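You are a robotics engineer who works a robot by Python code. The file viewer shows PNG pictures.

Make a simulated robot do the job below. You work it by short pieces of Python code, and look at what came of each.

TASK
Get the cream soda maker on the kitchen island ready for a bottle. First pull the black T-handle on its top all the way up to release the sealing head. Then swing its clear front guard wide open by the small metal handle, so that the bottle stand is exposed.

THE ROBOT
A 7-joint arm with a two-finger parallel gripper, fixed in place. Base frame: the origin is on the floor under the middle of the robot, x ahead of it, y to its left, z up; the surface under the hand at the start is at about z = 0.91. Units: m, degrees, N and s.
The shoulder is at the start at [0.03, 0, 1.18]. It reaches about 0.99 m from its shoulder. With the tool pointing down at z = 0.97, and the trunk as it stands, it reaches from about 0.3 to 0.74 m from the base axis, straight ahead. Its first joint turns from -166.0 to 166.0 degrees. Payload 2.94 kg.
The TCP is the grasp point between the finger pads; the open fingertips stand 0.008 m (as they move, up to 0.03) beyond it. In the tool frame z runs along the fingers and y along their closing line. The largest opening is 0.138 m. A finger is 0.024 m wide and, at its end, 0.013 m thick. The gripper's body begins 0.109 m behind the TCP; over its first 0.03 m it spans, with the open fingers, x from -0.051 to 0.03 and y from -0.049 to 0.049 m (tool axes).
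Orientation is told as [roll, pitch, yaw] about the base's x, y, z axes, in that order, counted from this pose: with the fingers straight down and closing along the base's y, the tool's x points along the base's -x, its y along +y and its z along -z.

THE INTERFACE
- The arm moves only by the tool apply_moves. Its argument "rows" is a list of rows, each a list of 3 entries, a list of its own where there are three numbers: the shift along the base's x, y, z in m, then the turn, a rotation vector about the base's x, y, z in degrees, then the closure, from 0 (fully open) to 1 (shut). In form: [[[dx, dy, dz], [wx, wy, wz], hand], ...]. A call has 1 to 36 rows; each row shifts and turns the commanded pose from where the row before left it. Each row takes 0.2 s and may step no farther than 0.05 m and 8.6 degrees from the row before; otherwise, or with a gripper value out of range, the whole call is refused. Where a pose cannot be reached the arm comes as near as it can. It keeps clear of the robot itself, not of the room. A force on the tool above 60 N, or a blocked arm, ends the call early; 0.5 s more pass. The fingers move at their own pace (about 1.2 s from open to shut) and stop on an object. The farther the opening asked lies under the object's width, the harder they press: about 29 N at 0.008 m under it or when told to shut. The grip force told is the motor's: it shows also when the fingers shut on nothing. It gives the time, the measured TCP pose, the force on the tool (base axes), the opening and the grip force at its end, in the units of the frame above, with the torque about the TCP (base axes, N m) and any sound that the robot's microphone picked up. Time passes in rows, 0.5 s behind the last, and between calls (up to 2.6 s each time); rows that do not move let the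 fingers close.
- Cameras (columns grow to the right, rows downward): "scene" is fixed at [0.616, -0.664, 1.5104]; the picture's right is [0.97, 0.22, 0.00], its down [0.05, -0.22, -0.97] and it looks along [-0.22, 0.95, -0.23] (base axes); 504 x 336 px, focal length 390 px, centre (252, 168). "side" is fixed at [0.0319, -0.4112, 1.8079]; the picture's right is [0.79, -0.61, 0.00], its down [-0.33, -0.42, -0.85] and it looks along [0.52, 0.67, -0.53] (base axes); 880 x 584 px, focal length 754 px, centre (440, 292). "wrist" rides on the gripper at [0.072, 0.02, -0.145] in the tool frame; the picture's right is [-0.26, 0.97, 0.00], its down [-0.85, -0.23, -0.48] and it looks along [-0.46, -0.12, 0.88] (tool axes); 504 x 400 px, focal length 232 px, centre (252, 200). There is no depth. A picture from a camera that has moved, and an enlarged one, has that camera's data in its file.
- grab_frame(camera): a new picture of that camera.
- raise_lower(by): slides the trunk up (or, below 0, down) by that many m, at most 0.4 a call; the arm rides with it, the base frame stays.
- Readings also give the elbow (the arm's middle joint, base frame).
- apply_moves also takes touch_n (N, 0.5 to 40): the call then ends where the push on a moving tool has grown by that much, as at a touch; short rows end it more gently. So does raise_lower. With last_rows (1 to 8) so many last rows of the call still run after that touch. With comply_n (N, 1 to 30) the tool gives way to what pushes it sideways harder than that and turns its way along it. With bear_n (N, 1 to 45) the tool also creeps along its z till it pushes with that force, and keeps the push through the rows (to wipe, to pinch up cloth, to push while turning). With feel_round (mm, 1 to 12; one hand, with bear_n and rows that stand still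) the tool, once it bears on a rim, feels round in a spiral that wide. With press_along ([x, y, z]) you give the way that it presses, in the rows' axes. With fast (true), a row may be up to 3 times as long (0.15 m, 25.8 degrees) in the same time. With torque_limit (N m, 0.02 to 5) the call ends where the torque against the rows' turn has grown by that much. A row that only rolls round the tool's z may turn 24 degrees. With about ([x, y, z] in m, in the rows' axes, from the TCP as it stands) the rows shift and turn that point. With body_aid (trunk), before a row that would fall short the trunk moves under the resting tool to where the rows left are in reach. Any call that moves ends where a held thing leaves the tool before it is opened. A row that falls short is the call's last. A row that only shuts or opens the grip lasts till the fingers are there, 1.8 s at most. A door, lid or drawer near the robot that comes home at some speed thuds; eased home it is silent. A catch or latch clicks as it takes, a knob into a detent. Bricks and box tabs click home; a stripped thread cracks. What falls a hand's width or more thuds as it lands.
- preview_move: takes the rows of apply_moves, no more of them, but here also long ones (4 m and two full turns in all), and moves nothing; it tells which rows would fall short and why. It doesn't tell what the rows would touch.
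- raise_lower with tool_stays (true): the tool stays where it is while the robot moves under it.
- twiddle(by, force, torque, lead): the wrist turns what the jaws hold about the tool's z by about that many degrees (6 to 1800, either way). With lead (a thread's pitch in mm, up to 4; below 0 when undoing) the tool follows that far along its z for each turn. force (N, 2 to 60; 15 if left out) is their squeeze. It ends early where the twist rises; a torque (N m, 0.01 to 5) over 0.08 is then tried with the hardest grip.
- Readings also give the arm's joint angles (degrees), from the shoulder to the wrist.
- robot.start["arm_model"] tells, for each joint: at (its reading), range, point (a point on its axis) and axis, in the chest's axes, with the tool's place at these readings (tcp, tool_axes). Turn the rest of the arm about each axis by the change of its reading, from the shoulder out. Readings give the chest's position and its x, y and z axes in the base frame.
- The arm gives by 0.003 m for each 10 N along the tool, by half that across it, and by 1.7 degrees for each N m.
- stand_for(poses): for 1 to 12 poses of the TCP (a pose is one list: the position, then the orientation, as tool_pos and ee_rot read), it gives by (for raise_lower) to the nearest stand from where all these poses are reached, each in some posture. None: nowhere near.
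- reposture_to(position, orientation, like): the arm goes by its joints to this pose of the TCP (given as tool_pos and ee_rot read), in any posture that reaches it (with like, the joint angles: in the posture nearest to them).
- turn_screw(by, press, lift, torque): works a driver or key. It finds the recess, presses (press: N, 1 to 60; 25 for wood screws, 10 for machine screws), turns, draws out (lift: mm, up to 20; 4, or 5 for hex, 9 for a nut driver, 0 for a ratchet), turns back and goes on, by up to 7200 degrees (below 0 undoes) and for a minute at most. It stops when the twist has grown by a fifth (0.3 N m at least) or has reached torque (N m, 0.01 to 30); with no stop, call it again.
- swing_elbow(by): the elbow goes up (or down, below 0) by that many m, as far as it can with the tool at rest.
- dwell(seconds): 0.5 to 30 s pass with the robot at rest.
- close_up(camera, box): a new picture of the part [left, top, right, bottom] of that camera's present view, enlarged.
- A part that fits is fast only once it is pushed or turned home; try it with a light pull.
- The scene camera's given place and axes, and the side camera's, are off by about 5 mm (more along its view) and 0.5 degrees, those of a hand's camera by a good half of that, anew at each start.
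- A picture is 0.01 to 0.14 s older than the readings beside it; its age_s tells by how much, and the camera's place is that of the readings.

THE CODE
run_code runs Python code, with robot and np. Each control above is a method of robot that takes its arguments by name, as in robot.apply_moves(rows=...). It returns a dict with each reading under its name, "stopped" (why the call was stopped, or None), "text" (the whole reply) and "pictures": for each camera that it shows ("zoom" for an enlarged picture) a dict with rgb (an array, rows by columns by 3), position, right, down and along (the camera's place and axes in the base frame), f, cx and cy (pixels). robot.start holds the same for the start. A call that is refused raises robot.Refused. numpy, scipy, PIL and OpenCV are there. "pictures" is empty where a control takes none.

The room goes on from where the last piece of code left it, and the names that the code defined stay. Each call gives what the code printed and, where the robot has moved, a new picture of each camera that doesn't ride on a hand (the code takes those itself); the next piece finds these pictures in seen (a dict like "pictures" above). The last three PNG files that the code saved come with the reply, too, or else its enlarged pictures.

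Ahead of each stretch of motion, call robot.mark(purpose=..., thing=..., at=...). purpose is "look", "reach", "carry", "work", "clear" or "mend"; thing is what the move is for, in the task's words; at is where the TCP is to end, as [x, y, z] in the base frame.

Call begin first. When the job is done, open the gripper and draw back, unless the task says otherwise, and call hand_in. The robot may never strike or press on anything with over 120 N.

Request:
begin()

```text
The code runs in /workdir/runs/start0.
time_s: 0.0
tool_pos: [0.2866, 0.2064, 1.4494]
ee_rot: [0.1, -0.1, 0.0]
contact_force: [0.7, -0.8, -0.3]
wrist_torque: [0.0, 0.01, 0.0]
width: 0.1381
grasp_force: 0.1
joint angles: [-28.0, -1.1, 10.3, 65.8, 0.2, 115.2, 38.4]
elbow: [0.0491, 0.0183, 1.5396]
trunk travel left (down, up): [-0.401, 0.053]
chest position: [-0.0001, -0.0006, 1.1807]
chest axes: [[1.0, 0.0004, 0.0], [-0.0004, 1.0, 0.0], [0.0, 0.0, 1.0]]
at 0 s; pictures: scene, side
```

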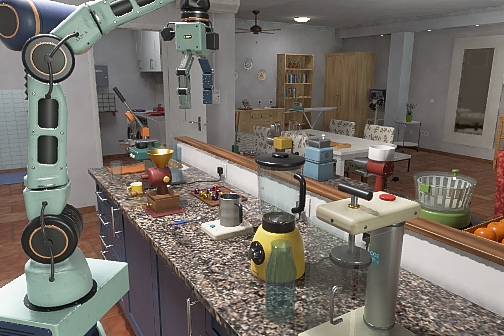

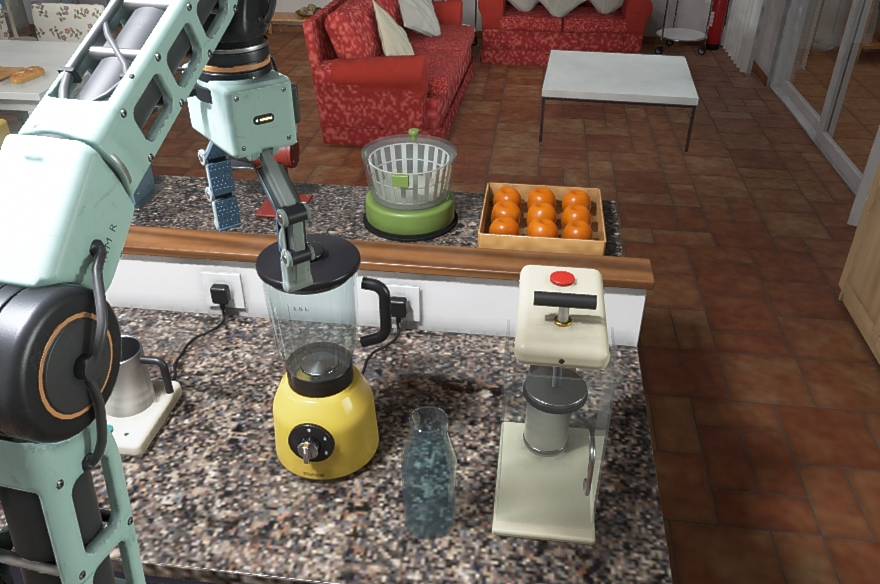

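```python
print(robot.start.keys())
print(robot.start['arm_model'])
from PIL import Image
def sv(p,n):
    Image.fromarray(np.asarray(p['rgb']).astype(np.uint8)).save(n)
def info(p): return {k:v for k,v in p.items() if k!='rgb'}
z1=robot.close_up(camera='side',box=[450,240,680,400])['pictures']['zoom']; sv(z1,'z1.png')
z2=robot.close_up(camera='side',box=[450,350,680,560])['pictures']['zoom']; sv(z2,'z2.png')
z3=robot.close_up(camera='scene',box=[270,165,450,336])['pictures']['zoom']; sv(z3,'z3.png')
for z in (z1,z2,z3): print(info(z), z['rgb'].shape)
for k,p in robot.start['pictures'].items(): print(k,info(p))
```

```text
dict_keys(['stopped', 'text', 'time_s', 'tool_pos', 'ee_rot', 'contact_force', 'wrist_torque', 'width', 'grasp_force', 'joint angles', 'elbow', 'trunk travel left (down, up)', 'chest position', 'chest axes', 'pictures', 'arm_model'])
{'at': [-27.97, -1.11, 10.32, 65.82, 0.24, 115.16, 38.38], 'range': [[-164.0, 164.0], [-84.0, 118.0], [-147.0, 147.0], [2.0, 147.0], [-164.0, 164.0], [-115.0, 115.0], [-172.0, 172.0]], 'point': [[0.03, 0.0, -0.14], [0.03, 0.0, 0.0], [0.0282, -0.001, 0.108], [0.0507, 0.0179, 0.3606], [0.1186, 0.0719, 0.4393], [0.2873, 0.2055, 0.5409], [0.2874, 0.2056, 0.4709]], 'axis': [[0.0, 0.0, -1.0], [-0.469, 0.8832, 0.0], [-0.0171, -0.0091, 0.9998], [-0.6196, 0.7849, -0.0035], [0.7089, 0.5615, 0.4269], [-0.621, 0.7838, 0.0003], [0.0013, 0.0014, -1.0]], 'slides': [False, False, False, False, False, False, False], 'tcp': [0.2876, 0.2059, 0.2689], 'tool_axes': [[-1.0, -0.0002, -0.0013], [-0.0002, 1.0, 0.0014], [0.0013, 0.0014, -1.0]]}
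{'position': array([ 0.0319, -0.4112,  1.8079]), 'right': array([ 0.7926, -0.6097,  0.    ]), 'down': array([-0.3254, -0.423 , -0.8457]), 'along': array([ 0.5156,  0.6703, -0.5337]), 'f': 2754.0, 'cx': -16.2, 'cy': 189.8, 'age_s': 0.044} (584, 880, 3)
{'position': array([ 0.0319, -0.4112,  1.8079]), 'right': array([ 0.7926, -0.6097,  0.    ]), 'down': array([-0.3254, -0.423 , -0.8457]), 'along': array([ 0.5156,  0.6703, -0.5337]), 'f': 2098.3, 'cx': 92.4, 'cy': -161.3, 'age_s': 0.044} (584, 880, 3)
{'position': array([ 0.616 , -0.664 ,  1.5104]), 'right': array([0.9748, 0.2231, 0.    ]), 'down': array([ 0.0509, -0.2226, -0.9736]), 'along': array([-0.2172,  0.949 , -0.2284]), 'f': 766.1, 'cx': 39.8, 'cy': 5.9, 'age_s': 0.04} (336, 504, 3)
scene {'position': array([ 0.616 , -0.664 ,  1.5104]), 'right': array([0.9748, 0.2231, 0.    ]), 'down': array([ 0.0509, -0.2226, -0.9736]), 'along': array([-0.2172,  0.949 , -0.2284]), 'f': 389.9, 'cx': 252.0, 'cy': 168.0, 'age_s': 0.04}
wrist {'position': array([0.2153, 0.2268, 1.5939]), 'right': array([0.2625, 0.9649, 0.003 ]), 'down': array([ 0.8488, -0.2324,  0.475 ]), 'along': array([ 0.459 , -0.1222, -0.88  ]), 'f': 232.5, 'cx': 252.0, 'cy': 200.0, 'age_s': 0.05}
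side {'position': array([ 0.0319, -0.4112,  1.8079]), 'right': array([ 0.7926, -0.6097,  0.    ]), 'down': array([-0.3254, -0.423 , -0.8457]), 'along': array([ 0.5156,  0.6703, -0.5337]), 'f': 754.5, 'cx': 440.0, 'cy': 292.0, 'age_s': 0.044}
at 0 s; pictures: z1.png, z2.png, z3.png
```

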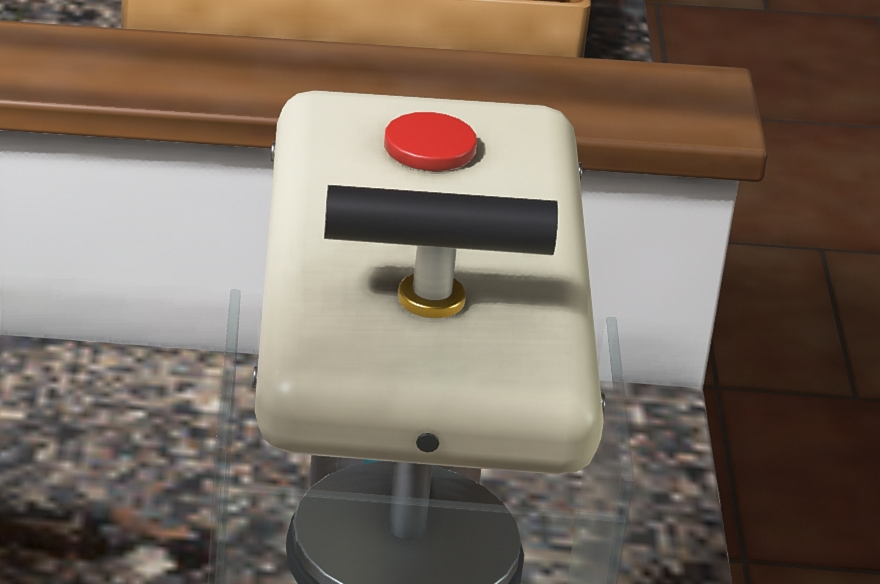

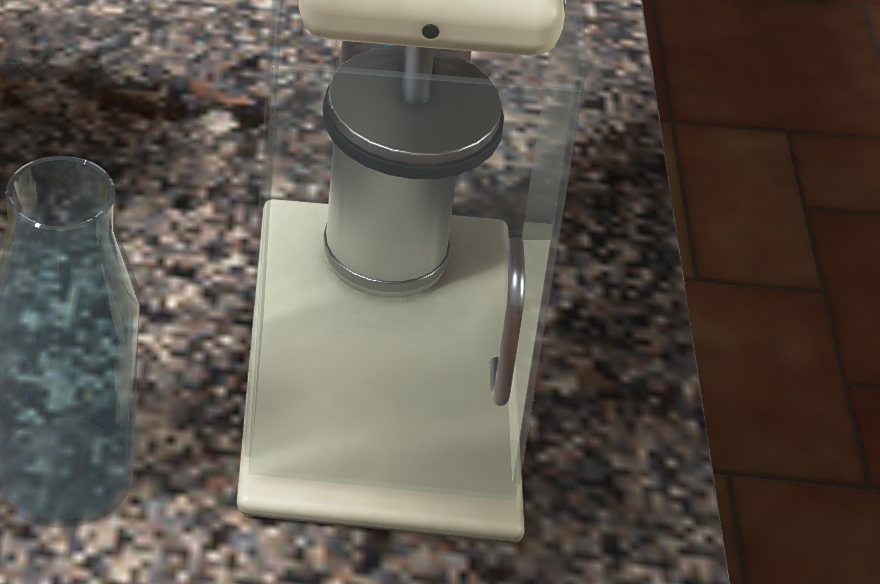

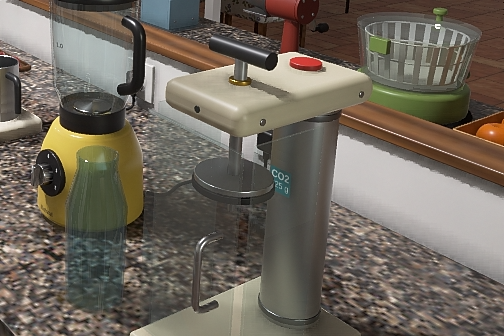

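```python
def up(p,n,s=2):
    im=Image.fromarray(np.asarray(p['rgb']).astype(np.uint8)); im=im.resize((im.width*s,im.height*s),Image.LANCZOS); im.save(n)
z4=robot.close_up(camera='scene',box=[305,170,425,250])['pictures']['zoom']; up(z4,'z4.png')
z5=robot.close_up(camera='scene',box=[285,246,420,336])['pictures']['zoom']; up(z5,'z5.png')
up(robot.start['pictures']['wrist'],'w0.png')
for z in (z4,z5): print(info(z), z['rgb'].shape)
```

```text
{'position': array([ 0.616 , -0.664 ,  1.5104]), 'right': array([0.9748, 0.2231, 0.    ]), 'down': array([ 0.0509, -0.2226, -0.9736]), 'along': array([-0.2172,  0.949 , -0.2284]), 'f': 1637.5, 'cx': -222.6, 'cy': -8.4, 'age_s': 0.04} (336, 504, 3)
{'position': array([ 0.616 , -0.664 ,  1.5104]), 'right': array([0.9748, 0.2231, 0.    ]), 'down': array([ 0.0509, -0.2226, -0.9736]), 'along': array([-0.2172,  0.949 , -0.2284]), 'f': 1455.6, 'cx': -123.2, 'cy': -291.2, 'age_s': 0.04} (336, 504, 3)
at 0 s; pictures: z4.png, z5.png, w0.png
```

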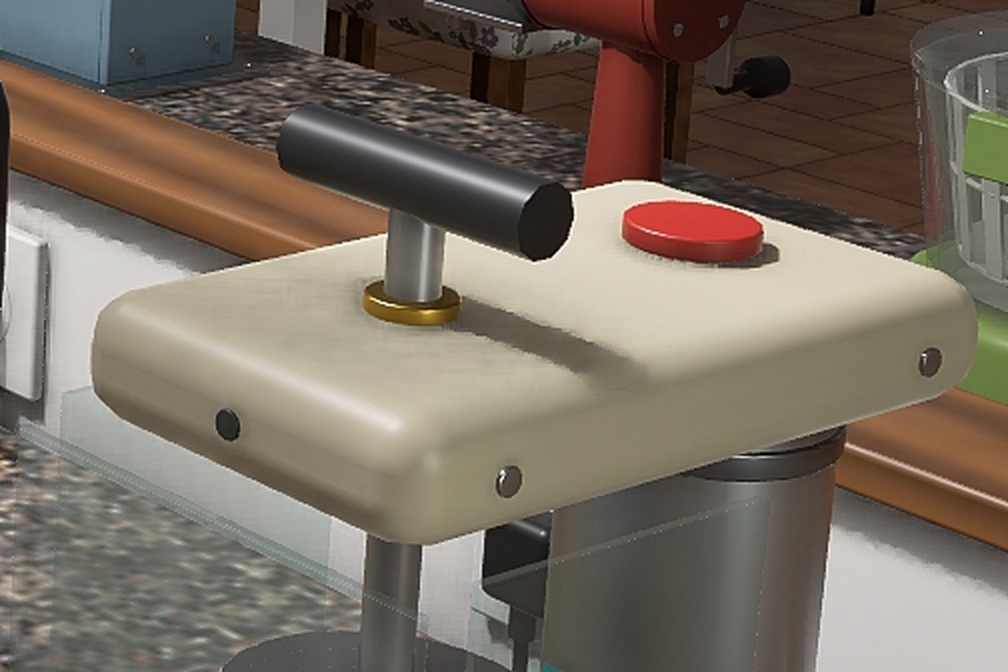

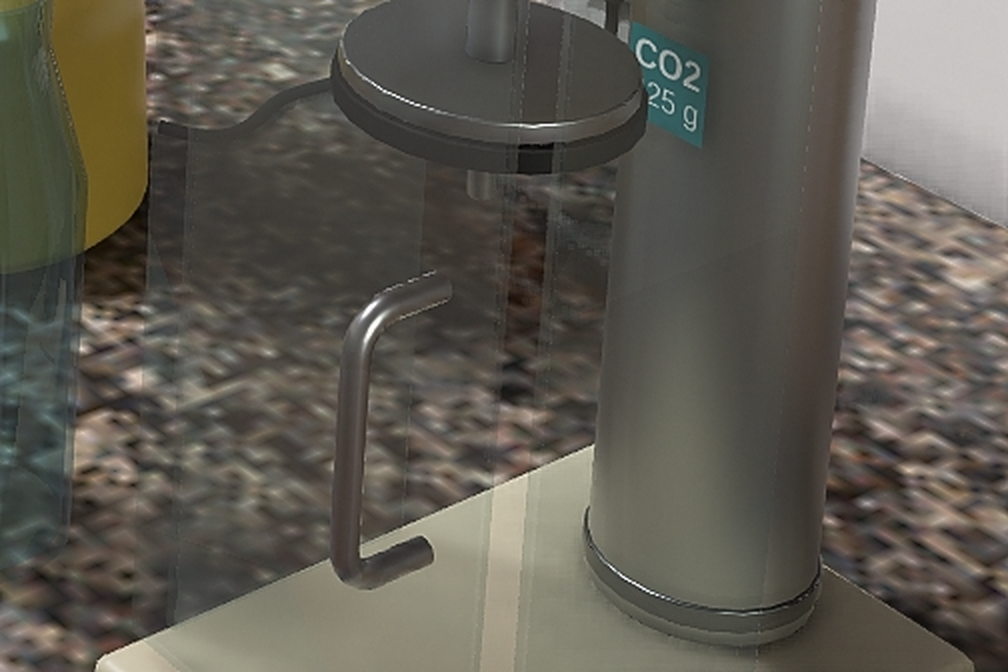

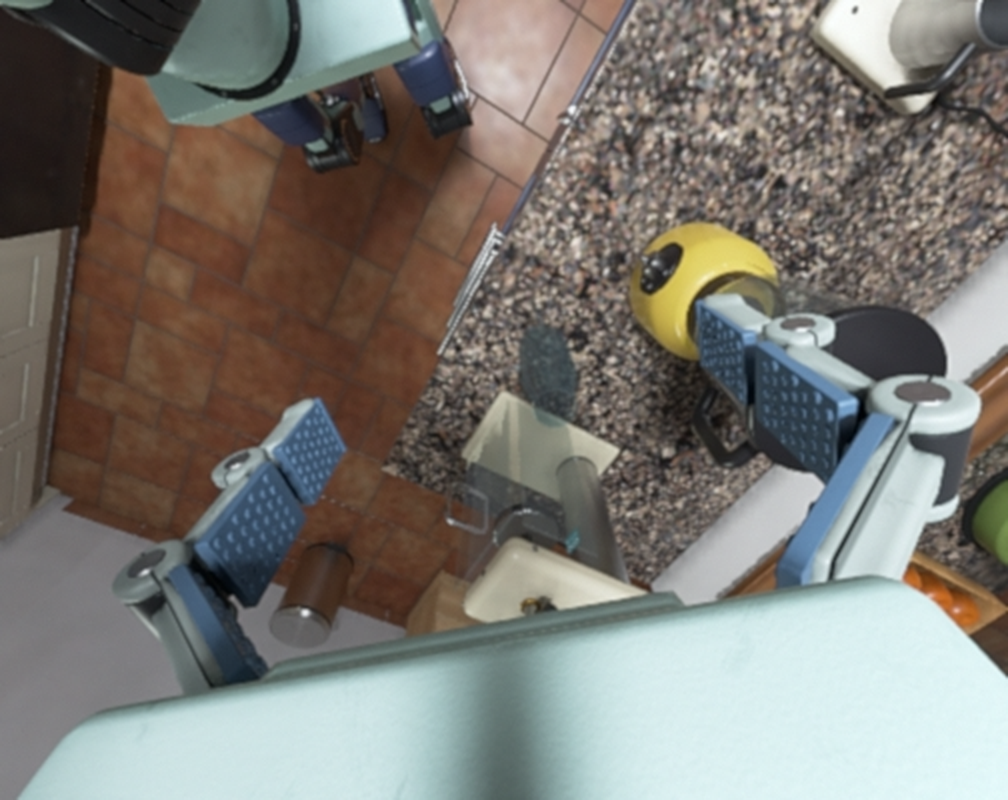

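```python
def ray(p,u,v):
    d=p['along']+p['right']*(u-p['cx'])/p['f']+p['down']*(v-p['cy'])/p['f']
    return np.array(p['position']),d/np.linalg.norm(d)
def tri(*obs):
    A=np.zeros((3,3));b=np.zeros(3);rs=[]
    for p,u,v in obs:
        o,d=ray(p,u,v);M=np.eye(3)-np.outer(d,d);A+=M;b+=M@o;rs.append((o,M))
    x=np.linalg.solve(A,b)
    return x,[round(float(np.linalg.norm(M@(x-o))),4) for o,M in rs]
def onz(p,u,v,z):
    o,d=ray(p,u,v);return o+d*(z-o[2])/d[2]
def proj(p,X):
    d=np.array(X)-p['position'];w=d@p['along']
    return np.array([p['cx']+p['f']*(d@p['right'])/w,p['cy']+p['f']*(d@p['down'])/w])
np.set_printoptions(precision=4,suppress=True)
w0=robot.start['pictures']['wrist']
P={}
P['red']=tri((z1,431,137),(z4,693/2,218/2))
P['dot']=tri((z1,427,442),(z4,228/2,424/2))
P['Tr']=tri((z1,556,227),(z4,547/2,221/2))
P['Tl']=tri((z1,327,212),(z4,300/2,141/2))
P['brass']=tri((z1,432,291),(z4,412/2,296/2))
P['screwRF']=tri((z1,604,401),(z4,509/2,481/2))
P['screwRB']=tri((z1,581,171),(z4,930/2,361/2))
P['h_up_att']=tri((z2,516,243),(z5,442/2,285/2))
P['h_lo_att']=tri((z2,497,364),(z5,424/2,550/2))
P['h_lo_cor']=tri((z2,501,398),(z5,350/2,575/2))
P['h_up_cor']=tri((z2,517,280),(z5,368/2,318/2))
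P['disc']=tri((z2,416,99),(z5,488/2,55/2))
for k,v in P.items(): print(k,v)
for n,(u,v) in dict(FL=(238,510),FR=(523,540),BL=(264,200),BR=(507,220)).items():
    print(n,onz(z2,u,v,0.91),onz(z2,u,v,0.93))
print(onz(z2,62,190,1.11), onz(z2,65,490,0.91))
z6=robot.close_up(camera='side',box=[480,300,630,420])['pictures']['zoom']; sv(z6,'z6.png')
z7=robot.close_up(camera='side',box=[480,410,630,550])['pictures']['zoom']; sv(z7,'z7.png')
z8=robot.close_up(camera='wrist',box=[205,180,335,320])['pictures']['zoom']; up(z8,'z8.png')
```

```text
red (array([0.7246, 0.2061, 1.255 ]), [0.0015, 0.0015])
dot (array([0.6091, 0.091 , 1.2306]), [0.0016, 0.0016])
Tr (array([0.68  , 0.105 , 1.2825]), [0.0022, 0.0022])
Tl (array([0.623 , 0.1603, 1.2829]), [0.0022, 0.0022])
brass (array([0.6516, 0.1334, 1.2523]), [0.0019, 0.0019])
screwRF (array([0.673 , 0.0686, 1.2313]), [0.0025, 0.0025])
screwRB (array([0.781 , 0.1769, 1.2312]), [0.0027, 0.0027])
h_up_att (array([0.6386, 0.0498, 1.1163]), [0.0016, 0.0016])
h_lo_att (array([0.6377, 0.05  , 1.0371]), [0.001, 0.001])
h_lo_cor (array([0.6192, 0.0306, 1.0407]), [0.002, 0.002])
h_up_cor (array([0.6206, 0.0325, 1.1151]), [0.0025, 0.0025])
disc (array([0.65  , 0.1309, 1.145 ]), [0.0017, 0.0017])
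FL [0.5527 0.1388 0.91  ] [0.5411 0.1266 0.93  ]
FR [0.6583 0.0329 0.91  ] [0.6443 0.023  0.93  ]
BL [0.725  0.3126 0.91  ] [0.7096 0.2965 0.93  ]
BR [0.8327 0.2066 0.91  ] [0.8149 0.1929 0.93  ]
[0.4966 0.2175 1.11  ] [0.4878 0.2056 0.91  ]
at 0 s; pictures: z6.png, z7.png, z8.png
```

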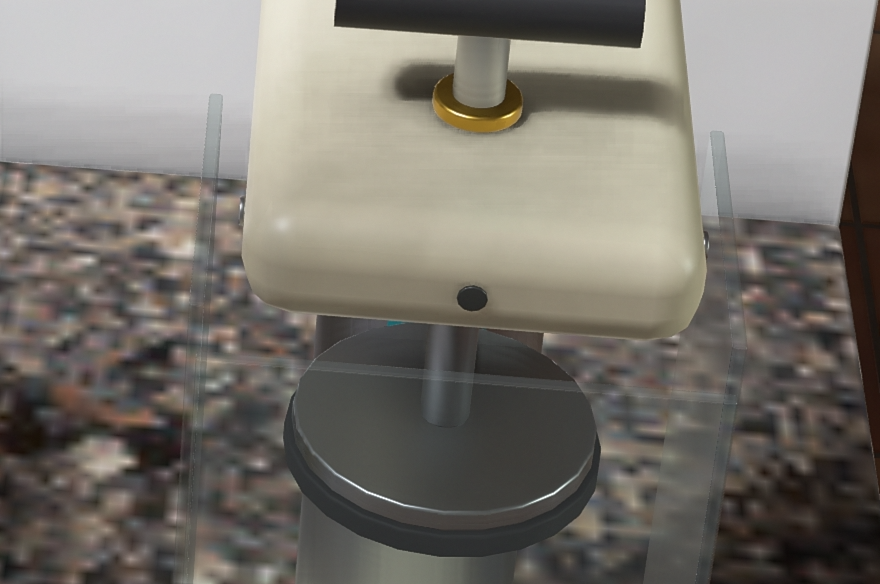

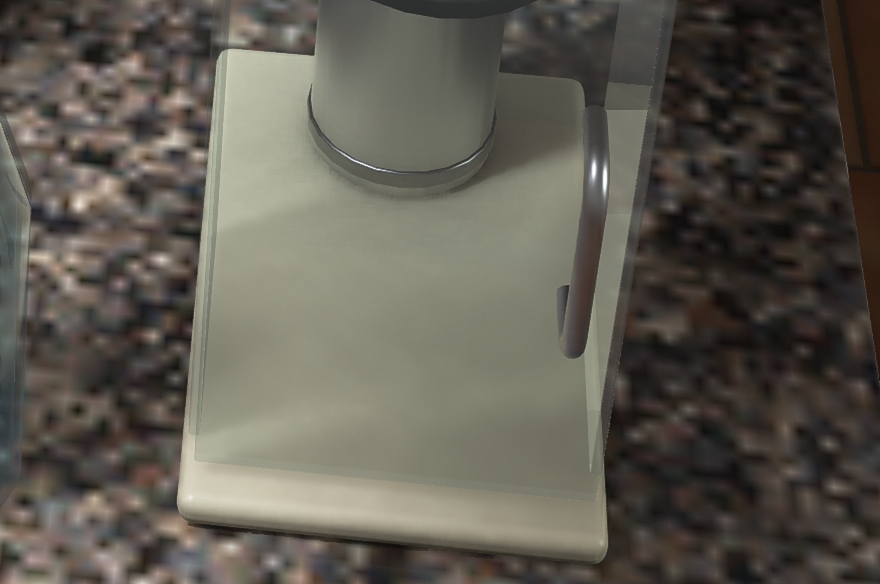

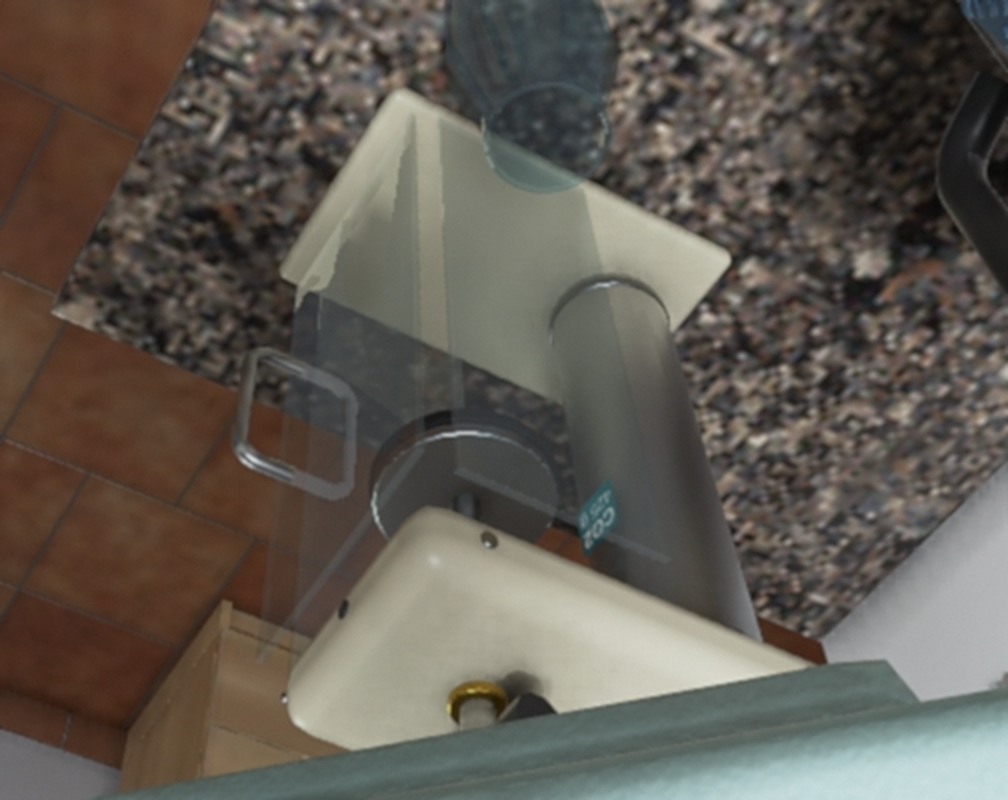

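```python
from scipy.spatial.transform import Rotation as Rot, Slerp
S=robot.start['pictures']['side']; C=robot.start['pictures']['scene']
rod=np.array([0.6516,0.1330,0]); n=np.array([-1,-1,0])/2**.5; r=np.array([1,-1,0])/2**.5; ez=np.array([0,0,1.])
def loc(X): X=np.array(X); return np.array([(X-rod)@n,(X-rod)@r,X[2]])
for k,v in P.items(): print(k,loc(v[0]))
for k,o in dict(doorTL=((z6,203,355),(z4,20/2,422/2)),doorTR=((z6,737,400),(z4,430/2,618/2)),sideRF=((z6,740,347),(z4,475/2,585/2)),sideRB=((z6,717,132),(z4,770/2,497/2)),
  blender=((S,309,258),(C,281,159)),bottle=((z2,61,190),(z3,96,154),(z8,546/2,137/2)),blbase=((S,322,365),(C,279,217)),
  brass3=((z1,432,291),(z4,412/2,296/2),(z8,477/2,703/2)),dot3=((z1,427,442),(z4,228/2,424/2),(z8,344/2,608/2)),
  hlo3=((z2,501,398),(z5,350/2,575/2),(z8,260/2,355/2)),hup3=((z2,517,280),(z5,368/2,318/2),(z8,243/2,452/2))).items():
    x,e=tri(*o); print(k,x,loc(x),e)
R0=np.diag([-1.,1,-1])
def Rof(e): return Rot.from_euler('xyz',e,degrees=True)
cur_p=np.array(robot.start['tool_pos']); cur_R=Rof(robot.start['ee_rot'])
def rows_to(p0,Ra,p1,Rb,g):
    return [[list(map(float,p1-p0)),list(map(float,(Rb*Ra.inv()).as_rotvec(degrees=True))),g]]
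RT=Rof([0,-45,45]); print(RT.as_matrix()@R0)
a=(RT.as_matrix()@R0)[:,2]
T=np.array([0.6516,0.133,1.283])
H=rod+0.098*n+0.049*r+1.077*ez
hinge=rod+0.068*n-0.068*r
poses=[(T-0.08*a,RT),(T-0.01*a,RT),(T-0.01*a+0.07*ez,RT),(T-0.01*a+0.07*ez+0.15*n,RT),(H-0.015*a+0.05*n,RT),(H-0.015*a,RT)]
for th in range(10,121,10):
    Q=Rot.from_euler('z',-th,degrees=True); poses.append((hinge+Q.apply(H-0.015*a-hinge),Q*RT))
rows=[];p,R=cur_p,cur_R
for p1,R1 in poses: rows+=rows_to(p,R,p1,R1,0.0); p,R=p1,R1
print(robot.preview_move(rows=rows)['text'])
```

```text
red [-0.1033 -0.0001  1.255 ]
dot [ 0.0597 -0.0004  1.2306]
Tr [-0.0003  0.0399  1.2825]
Tl [ 0.0009 -0.0396  1.2829]
brass [-0.0002 -0.0003  1.2523]
screwRF [0.0304 0.0606 1.2313]
screwRB [-0.1226  0.0604  1.2312]
h_up_att [0.0681 0.0496 1.1163]
h_lo_att [0.0685 0.0489 1.0371]
h_lo_cor [0.0953 0.0495 1.0407]
h_up_cor [0.093  0.0491 1.1151]
disc [0.0026 0.0003 1.145 ]
doorTL [0.5565 0.1337 1.2107] [ 0.0667 -0.0678  1.2107] [0.0015, 0.0015]
doorTR [0.6554 0.0389 1.208 ] [0.0639 0.0692 1.208 ] [0.0013, 0.0013]
sideRF [0.6655 0.0479 1.2137] [0.0503 0.07   1.2137] [0.0021, 0.0021]
sideRB [0.7365 0.1185 1.2128] [-0.0498  0.0703  1.2128] [0.0017, 0.0017]
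blender [0.4509 0.4383 1.2775] [-0.074  -0.3578  1.2775] [0.001, 0.001]
bottle [0.4899 0.2134 1.1155] [ 0.0575 -0.1711  1.1155] [0.0025, 0.0033, 0.0021]
blbase [0.448  0.4244 1.1007] [-0.0621 -0.35    1.1007] [0.0023, 0.0023]
brass3 [0.653  0.1377 1.2499] [-0.0043 -0.0023  1.2499] [0.0031, 0.0024, 0.0016]
dot3 [0.6107 0.0953 1.2285] [ 0.0556 -0.0022  1.2285] [0.0024, 0.0027, 0.0019]
hlo3 [0.6227 0.0368 1.0362] [0.0885 0.0475 1.0362] [0.0028, 0.0048, 0.0041]
hup3 [0.6226 0.037  1.1119] [0.0884 0.0474 1.1119] [0.003, 0.0037, 0.0021]
[[-0.5    -0.7071  0.5   ]
 [-0.5     0.7071  0.5   ]
 [-0.7071 -0.     -0.7071]]
every row is in reach
at 0 s; pictures: scene, side
```

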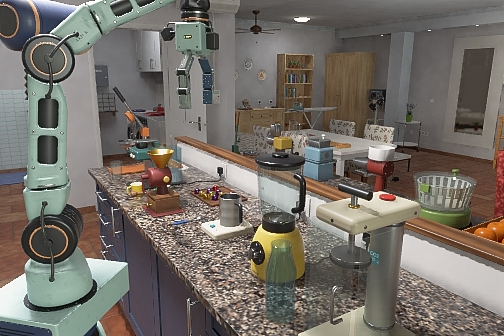

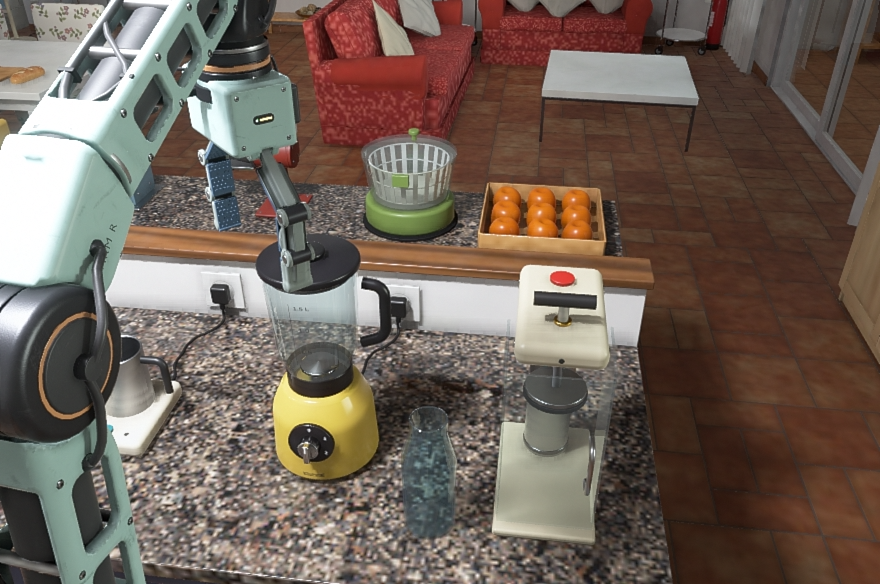

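```python
def mkrows(path,p0,Ra):
    rows=[];p,R=p0,Ra
    for p1,R1,g in path:
        rows+=rows_to(p,R,p1,R1,float(g)); p,R=p1,R1
    return rows
def line(p0,Ra,p1,Rb,g0,g1,N,ease=True):
    sl=Slerp([0,1],Rot.concatenate([Ra,Rb])); out=[]
    for i in range(1,N+1):
        t=i/N; s=t*t*(3-2*t) if ease else t
        out.append((p0+(p1-p0)*s,sl(min(s,1)),g0+(g1-g0)*s))
    return out
def go(path,**kw):
    global cur_p,cur_R,last
    last=robot.apply_moves(rows=mkrows(path,cur_p,cur_R),**kw)
    print(last['text'])
    if last['stopped'] or kw.get('comply_n'):
        cur_p=np.array(last['tool_pos']);cur_R=Rof(last['ee_rot'])
    else: cur_p,cur_R=path[-1][0],path[-1][1]
    return last
pre=T-0.07*a
robot.mark(purpose='reach',thing='black T-handle',at=[float(x) for x in T-0.01*a])
go(line(cur_p,cur_R,pre,RT,0,0.1,13))
w1=robot.grab_frame(camera='wrist')['pictures']['wrist']; up(w1,'w1.png'); print(info(w1))
print(proj(w1,T),proj(w1,P['Tl'][0]),proj(w1,P['Tr'][0]))
c=proj(w1,T)
w1z=robot.close_up(camera='wrist',box=[int(c[0]-88),int(c[1]-85),int(c[0]+88),int(c[1]+55)])['pictures']['zoom']; up(w1z,'w1z.png')
for k in ['Tl','Tr','brass','dot','red']: print(k,2*proj(w1z,P[k][0]))
```

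```text
time_s: 3.1
tool_pos: [0.619, 0.0978, 1.3341]
ee_rot: [-0.3, -45.0, 45.3]
contact_force: [-0.5, -0.3, 0.1]
wrist_torque: [0.01, -0.02, 0.02]
width: 0.1243
grasp_force: 0.1
joint angles: [-4.9, 11.3, -11.6, 84.7, 42.2, 59.3, -65.0]
elbow: [0.1324, 0.0028, 1.5276]
joints allow a turn about the tool's z of: [240.0, -110.0]
trunk travel left (down, up): [-0.401, 0.053]
chest position: [-0.0003, -0.0006, 1.1807]
chest axes: [[1.0, 0.0, 0.0002], [0.0, 1.0, 0.0], [-0.0002, 0.0, 1.0]]
{'position': array([0.4969, 0.0042, 1.3848]), 'right': array([-0.5509,  0.8151,  0.1797]), 'down': array([0.3463, 0.0274, 0.9376]), 'along': array([ 0.7593,  0.5788, -0.2974]), 'f': 232.5, 'cx': 252.0, 'cy': 200.0, 'age_s': 0.022}
[253.5346 159.8925] [294.417  148.8313] [214.1571 169.5976]
Tl [740.5883 427.6013]
Tr [281.9503 546.2685]
brass [476.6324 334.67  ]
dot [361.0211 -37.2523]
red [562.311  568.9984]
at 3 s; pictures: scene, side, w1.png, w1z.png
```

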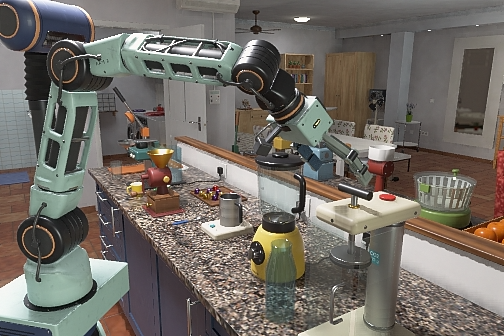

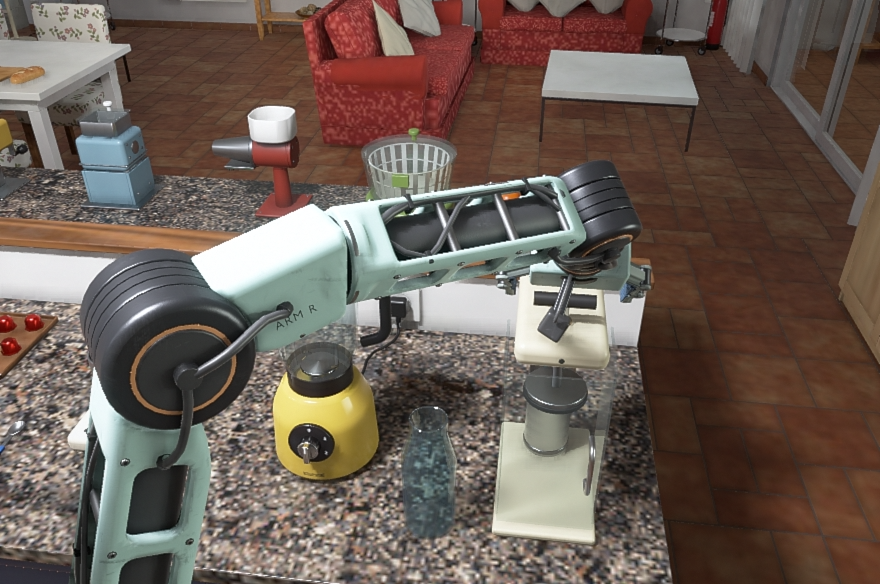

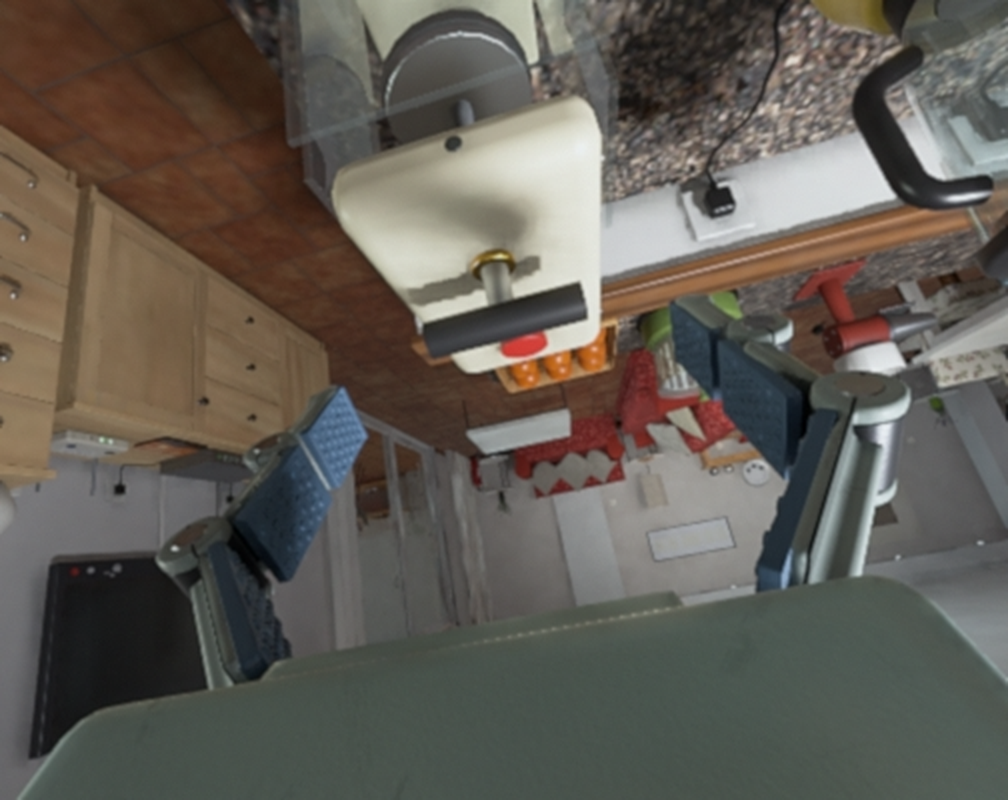

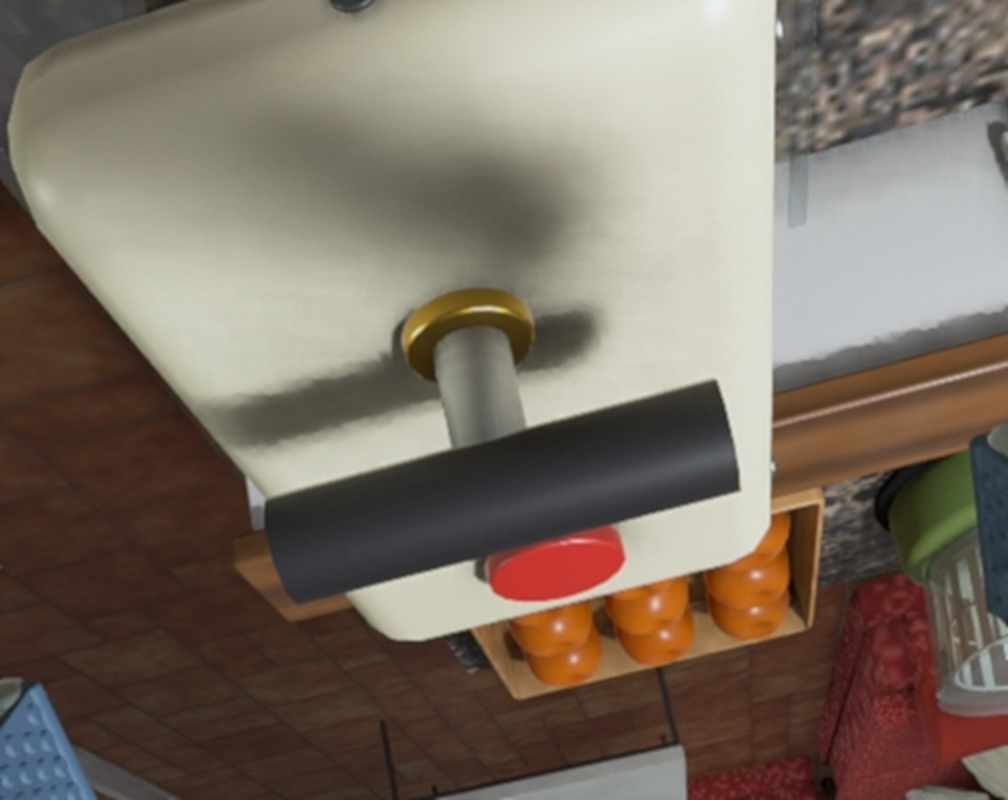

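```python
fa=robot.close_up(camera='wrist',box=[100,180,226,300])['pictures']['zoom']; up(fa,'fa.png')
fb=robot.close_up(camera='wrist',box=[310,130,436,250])['pictures']['zoom']; up(fb,'fb.png')
sc=robot.close_up(camera='scene',box=[300,130,420,210])['pictures']['zoom']; up(sc,'sc.png')
def toolM(res): return np.array(res['tool_pos']),Rof(res['ee_rot']).as_matrix()@R0
tp,tM=toolM(last)
for sy,pic in ((-1,fa),(1,fb)):
    for sx in (-1,1):
        for zz in (0.01,0.015):
            X=tp+tM@np.array([sx*0.012,sy*last['width']/2,zz]); print(sy,sx,zz,2*proj(pic,X),2*proj(sc,X))
```

```text
-1 -1 0.01 [618.9251 276.4168] [594.9692 368.0891]
-1 -1 0.015 [630.2275 253.5326] [604.9393 381.59  ]
-1 1 0.01 [532.1164 103.1655] [536.2188 453.7358]
-1 1 0.015 [546.2681  83.1539] [546.4739 467.0161]
1 -1 0.01 [278.3117 360.5652] [206.4148 268.0428]
1 -1 0.015 [263.6788 341.9149] [216.3852 280.1839]
1 1 0.01 [256.7946 152.3799] [152.6704 342.3282]
1 1 0.015 [241.7517 138.123 ] [162.874  354.3045]
at 3 s; pictures: fa.png, fb.png, sc.png
```

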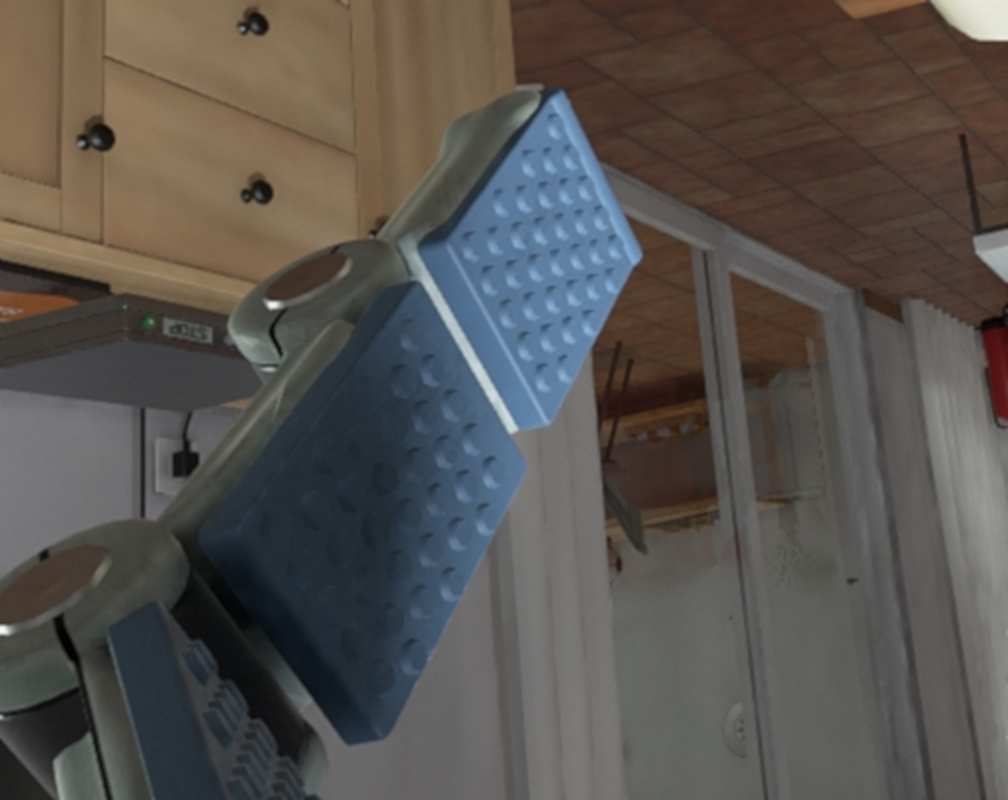

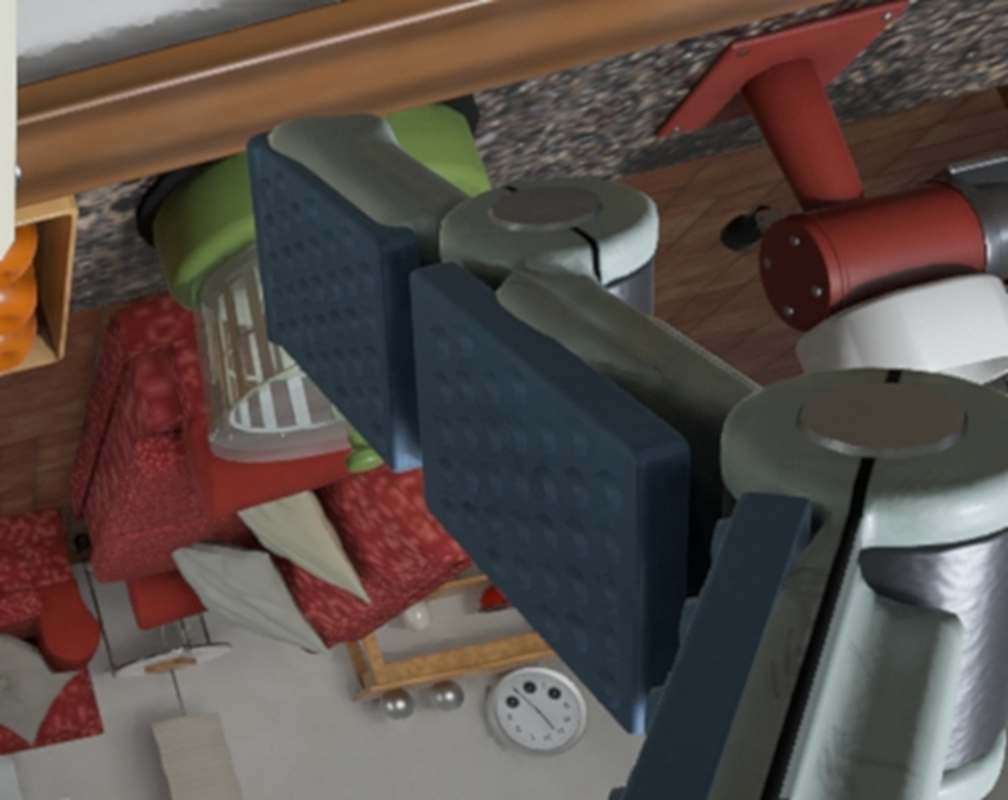

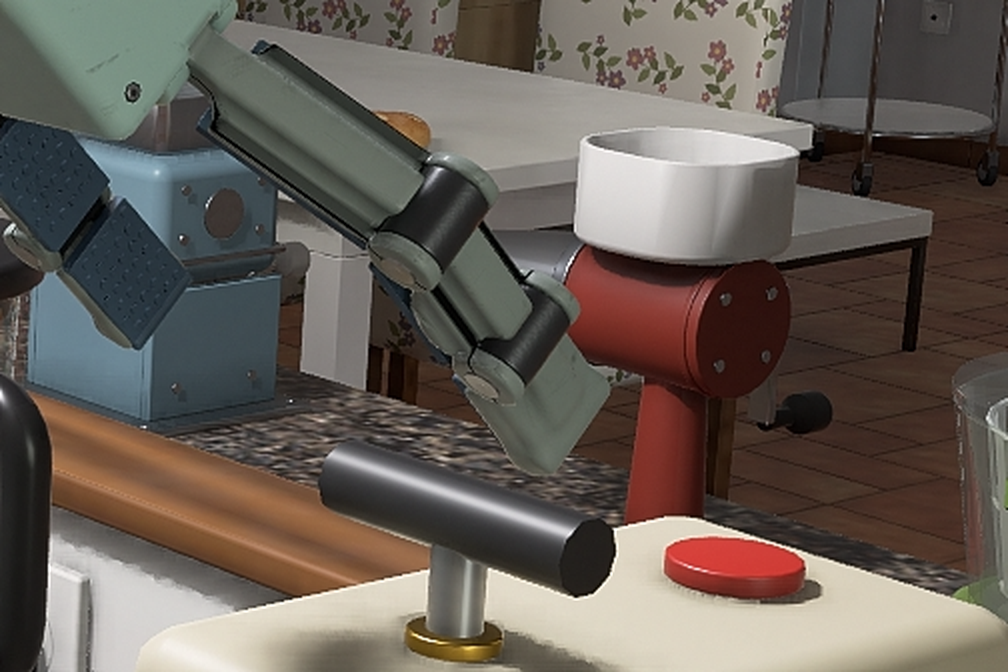

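```python
def corr(p,du,dv):
    q=dict(p); q['cx']=p['cx']+du*p['f']; q['cy']=p['cy']+dv*p['f']; return q
cs=lambda p: corr(p,-25/3275,-2/3275)
cw=lambda p: corr(p,10/1550,4/1550)
for k,o in dict(Tr=((cs(z4),547/2,221/2),(cw(w1z),281/2,551/2)),Tl=((cs(z4),300/2,141/2),(cw(w1z),728/2,435/2)),
   brass=((cs(z4),412/2,296/2),(cw(w1z),469/2,343/2)),dot=((cs(z4),228/2,424/2),(cw(w1),453/2,143/2)),red=((cs(z4),693/2,218/2),(cw(w1z),556/2,568/2)),
   doorTR=((cs(z4),430/2,618/2),(cw(w1),288/2,146/2))).items():
    x,e=tri(*o); print(k,x,loc(x),e)
```

```text
Tr [0.6846 0.1057 1.2803] [-0.004   0.0427  1.2803] [0.0001, 0.0001]
Tl [0.6281 0.1611 1.2805] [-0.0032 -0.0365  1.2805] [0.0, 0.0]
brass [0.6565 0.1335 1.2502] [-0.0038  0.0031  1.2502] [0.0002, 0.0002]
dot [0.614  0.0913 1.229 ] [0.0561 0.003  1.229 ] [0.0, 0.0]
red [0.7298 0.2061 1.2525] [-0.107   0.0036  1.2525] [0.0011, 0.0011]
doorTR [0.6605 0.0397 1.2069] [0.0597 0.0723 1.2069] [0.0006, 0.0006]
at 3 s; pictures: none, as the robot has not moved
```

```python
T=np.array([0.6564,0.1334,1.2804]); rod=np.array([0.6564,0.1334,0])
G=T-0.010*a
print('commanded',cur_p,'measured',last['tool_pos'])
robot.mark(purpose='reach',thing='black T-handle',at=[float(x) for x in G])
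err=np.array(last['tool_pos'])-cur_p
Gc=G-0.5*err
go(line(cur_p,cur_R,Gc,RT,0.1,0.22,5)+[(Gc,RT,0.55)])
w2=robot.grab_frame(camera='wrist')['pictures']['wrist']; up(w2,'w2.png')
sc=robot.close_up(camera='scene',box=[290,150,440,270])['pictures']['zoom']; up(sc,'sc.png')
```

```text
commanded [0.6166 0.098  1.3325] measured [0.619, 0.0978, 1.3341]
time_s: 5.1
tool_pos: [0.6506, 0.1268, 1.2864]
ee_rot: [-0.3, -44.8, 45.1]
contact_force: [1.4, -2.5, 1.0]
wrist_torque: [0.28, 0.33, 0.61]
width: 0.0996
grasp_force: 28.7
joint angles: [-9.4, 16.8, -12.9, 85.0, 44.9, 53.3, -66.6]
elbow: [0.1663, 0.015, 1.5162]
joints allow a turn about the tool's z of: [240.0, -110.0]
trunk travel left (down, up): [-0.401, 0.053]
chest position: [-0.0001, -0.0008, 1.1804]
chest axes: [[1.0, 0.0, 0.0], [0.0, 1.0, 0.0002], [0.0, -0.0002, 1.0]]
at 5 s; pictures: scene, side, w2.png, sc.png
```

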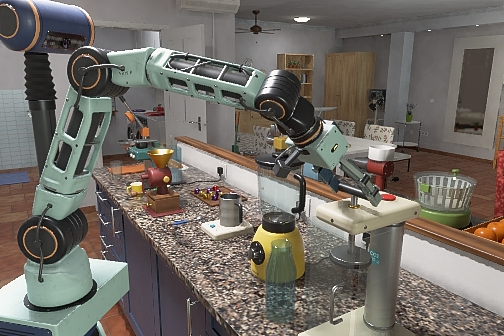

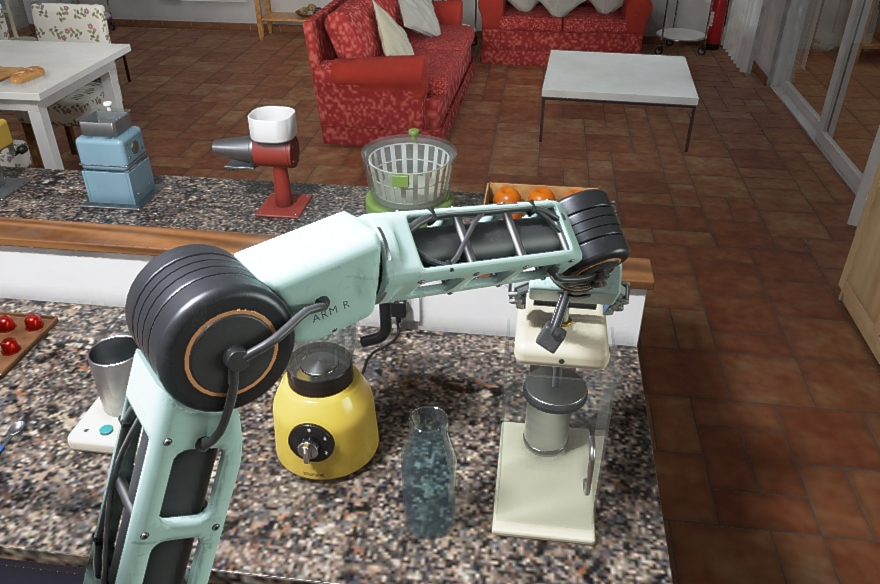

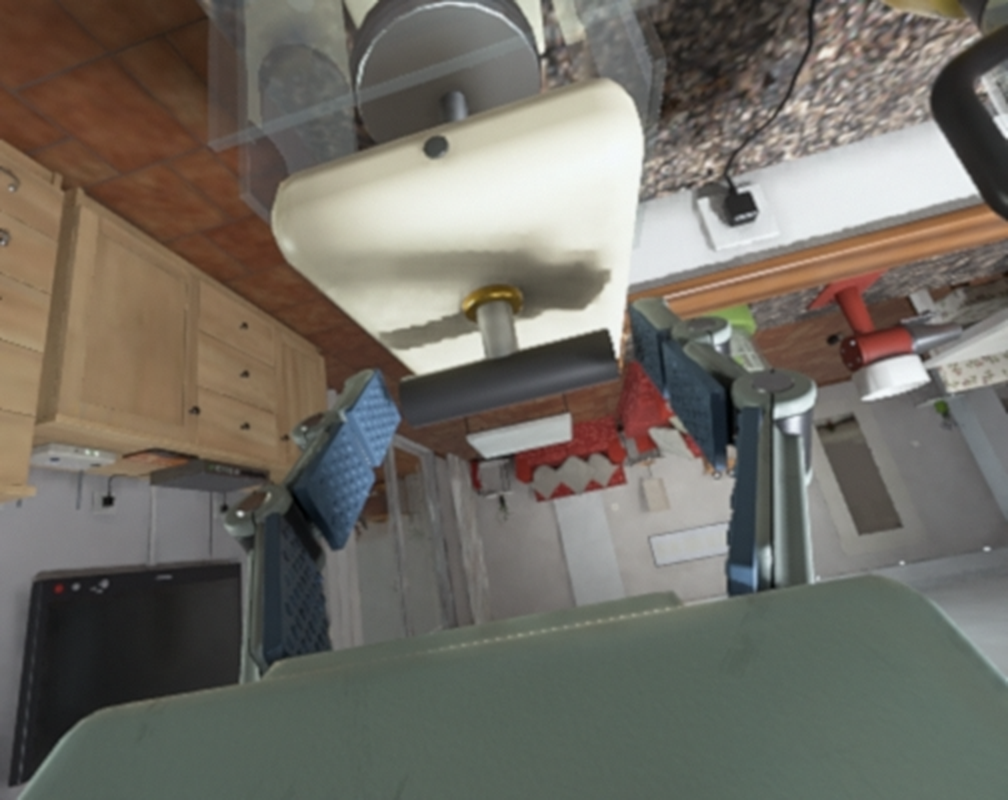

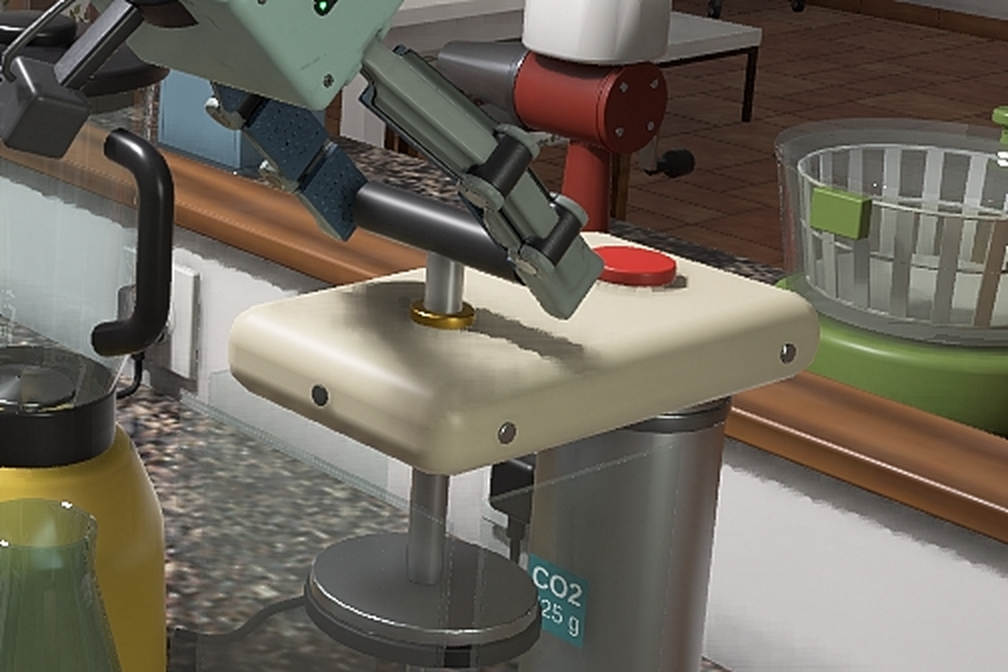

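```python
robot.mark(purpose='work',thing='black T-handle',at=[float(x) for x in G+0.055*ez])
z_start=last['tool_pos'][2]
go(line(cur_p,cur_R,cur_p+0.028*ez,cur_R,0.55,0.55,7,ease=False),touch_n=22)
w2=robot.grab_frame(camera='wrist')['pictures']['wrist']; up(w2,'w2.png')
sc=robot.close_up(camera='scene',box=[290,150,440,270])['pictures']['zoom']; up(sc,'sc.png')
```

```text
time_s: 6.9
tool_pos: [0.6505, 0.1277, 1.3139]
ee_rot: [-0.3, -44.6, 45.1]
contact_force: [-2.7, 0.7, -5.5]
wrist_torque: [-0.36, -0.33, -0.6]
width: 0.0996
grasp_force: 29.5
joint angles: [-9.5, 16.6, -13.4, 80.7, 42.8, 56.8, -63.0]
elbow: [0.164, 0.0148, 1.5153]
joints allow a turn about the tool's z of: [240.0, -110.0]
trunk travel left (down, up): [-0.401, 0.053]
chest position: [-0.0, -0.0006, 1.1804]
chest axes: [[1.0, 0.0, -0.0002], [0.0, 1.0, 0.0], [0.0002, 0.0, 1.0]]
at 7 s; pictures: scene, side, w2.png, sc.png
```

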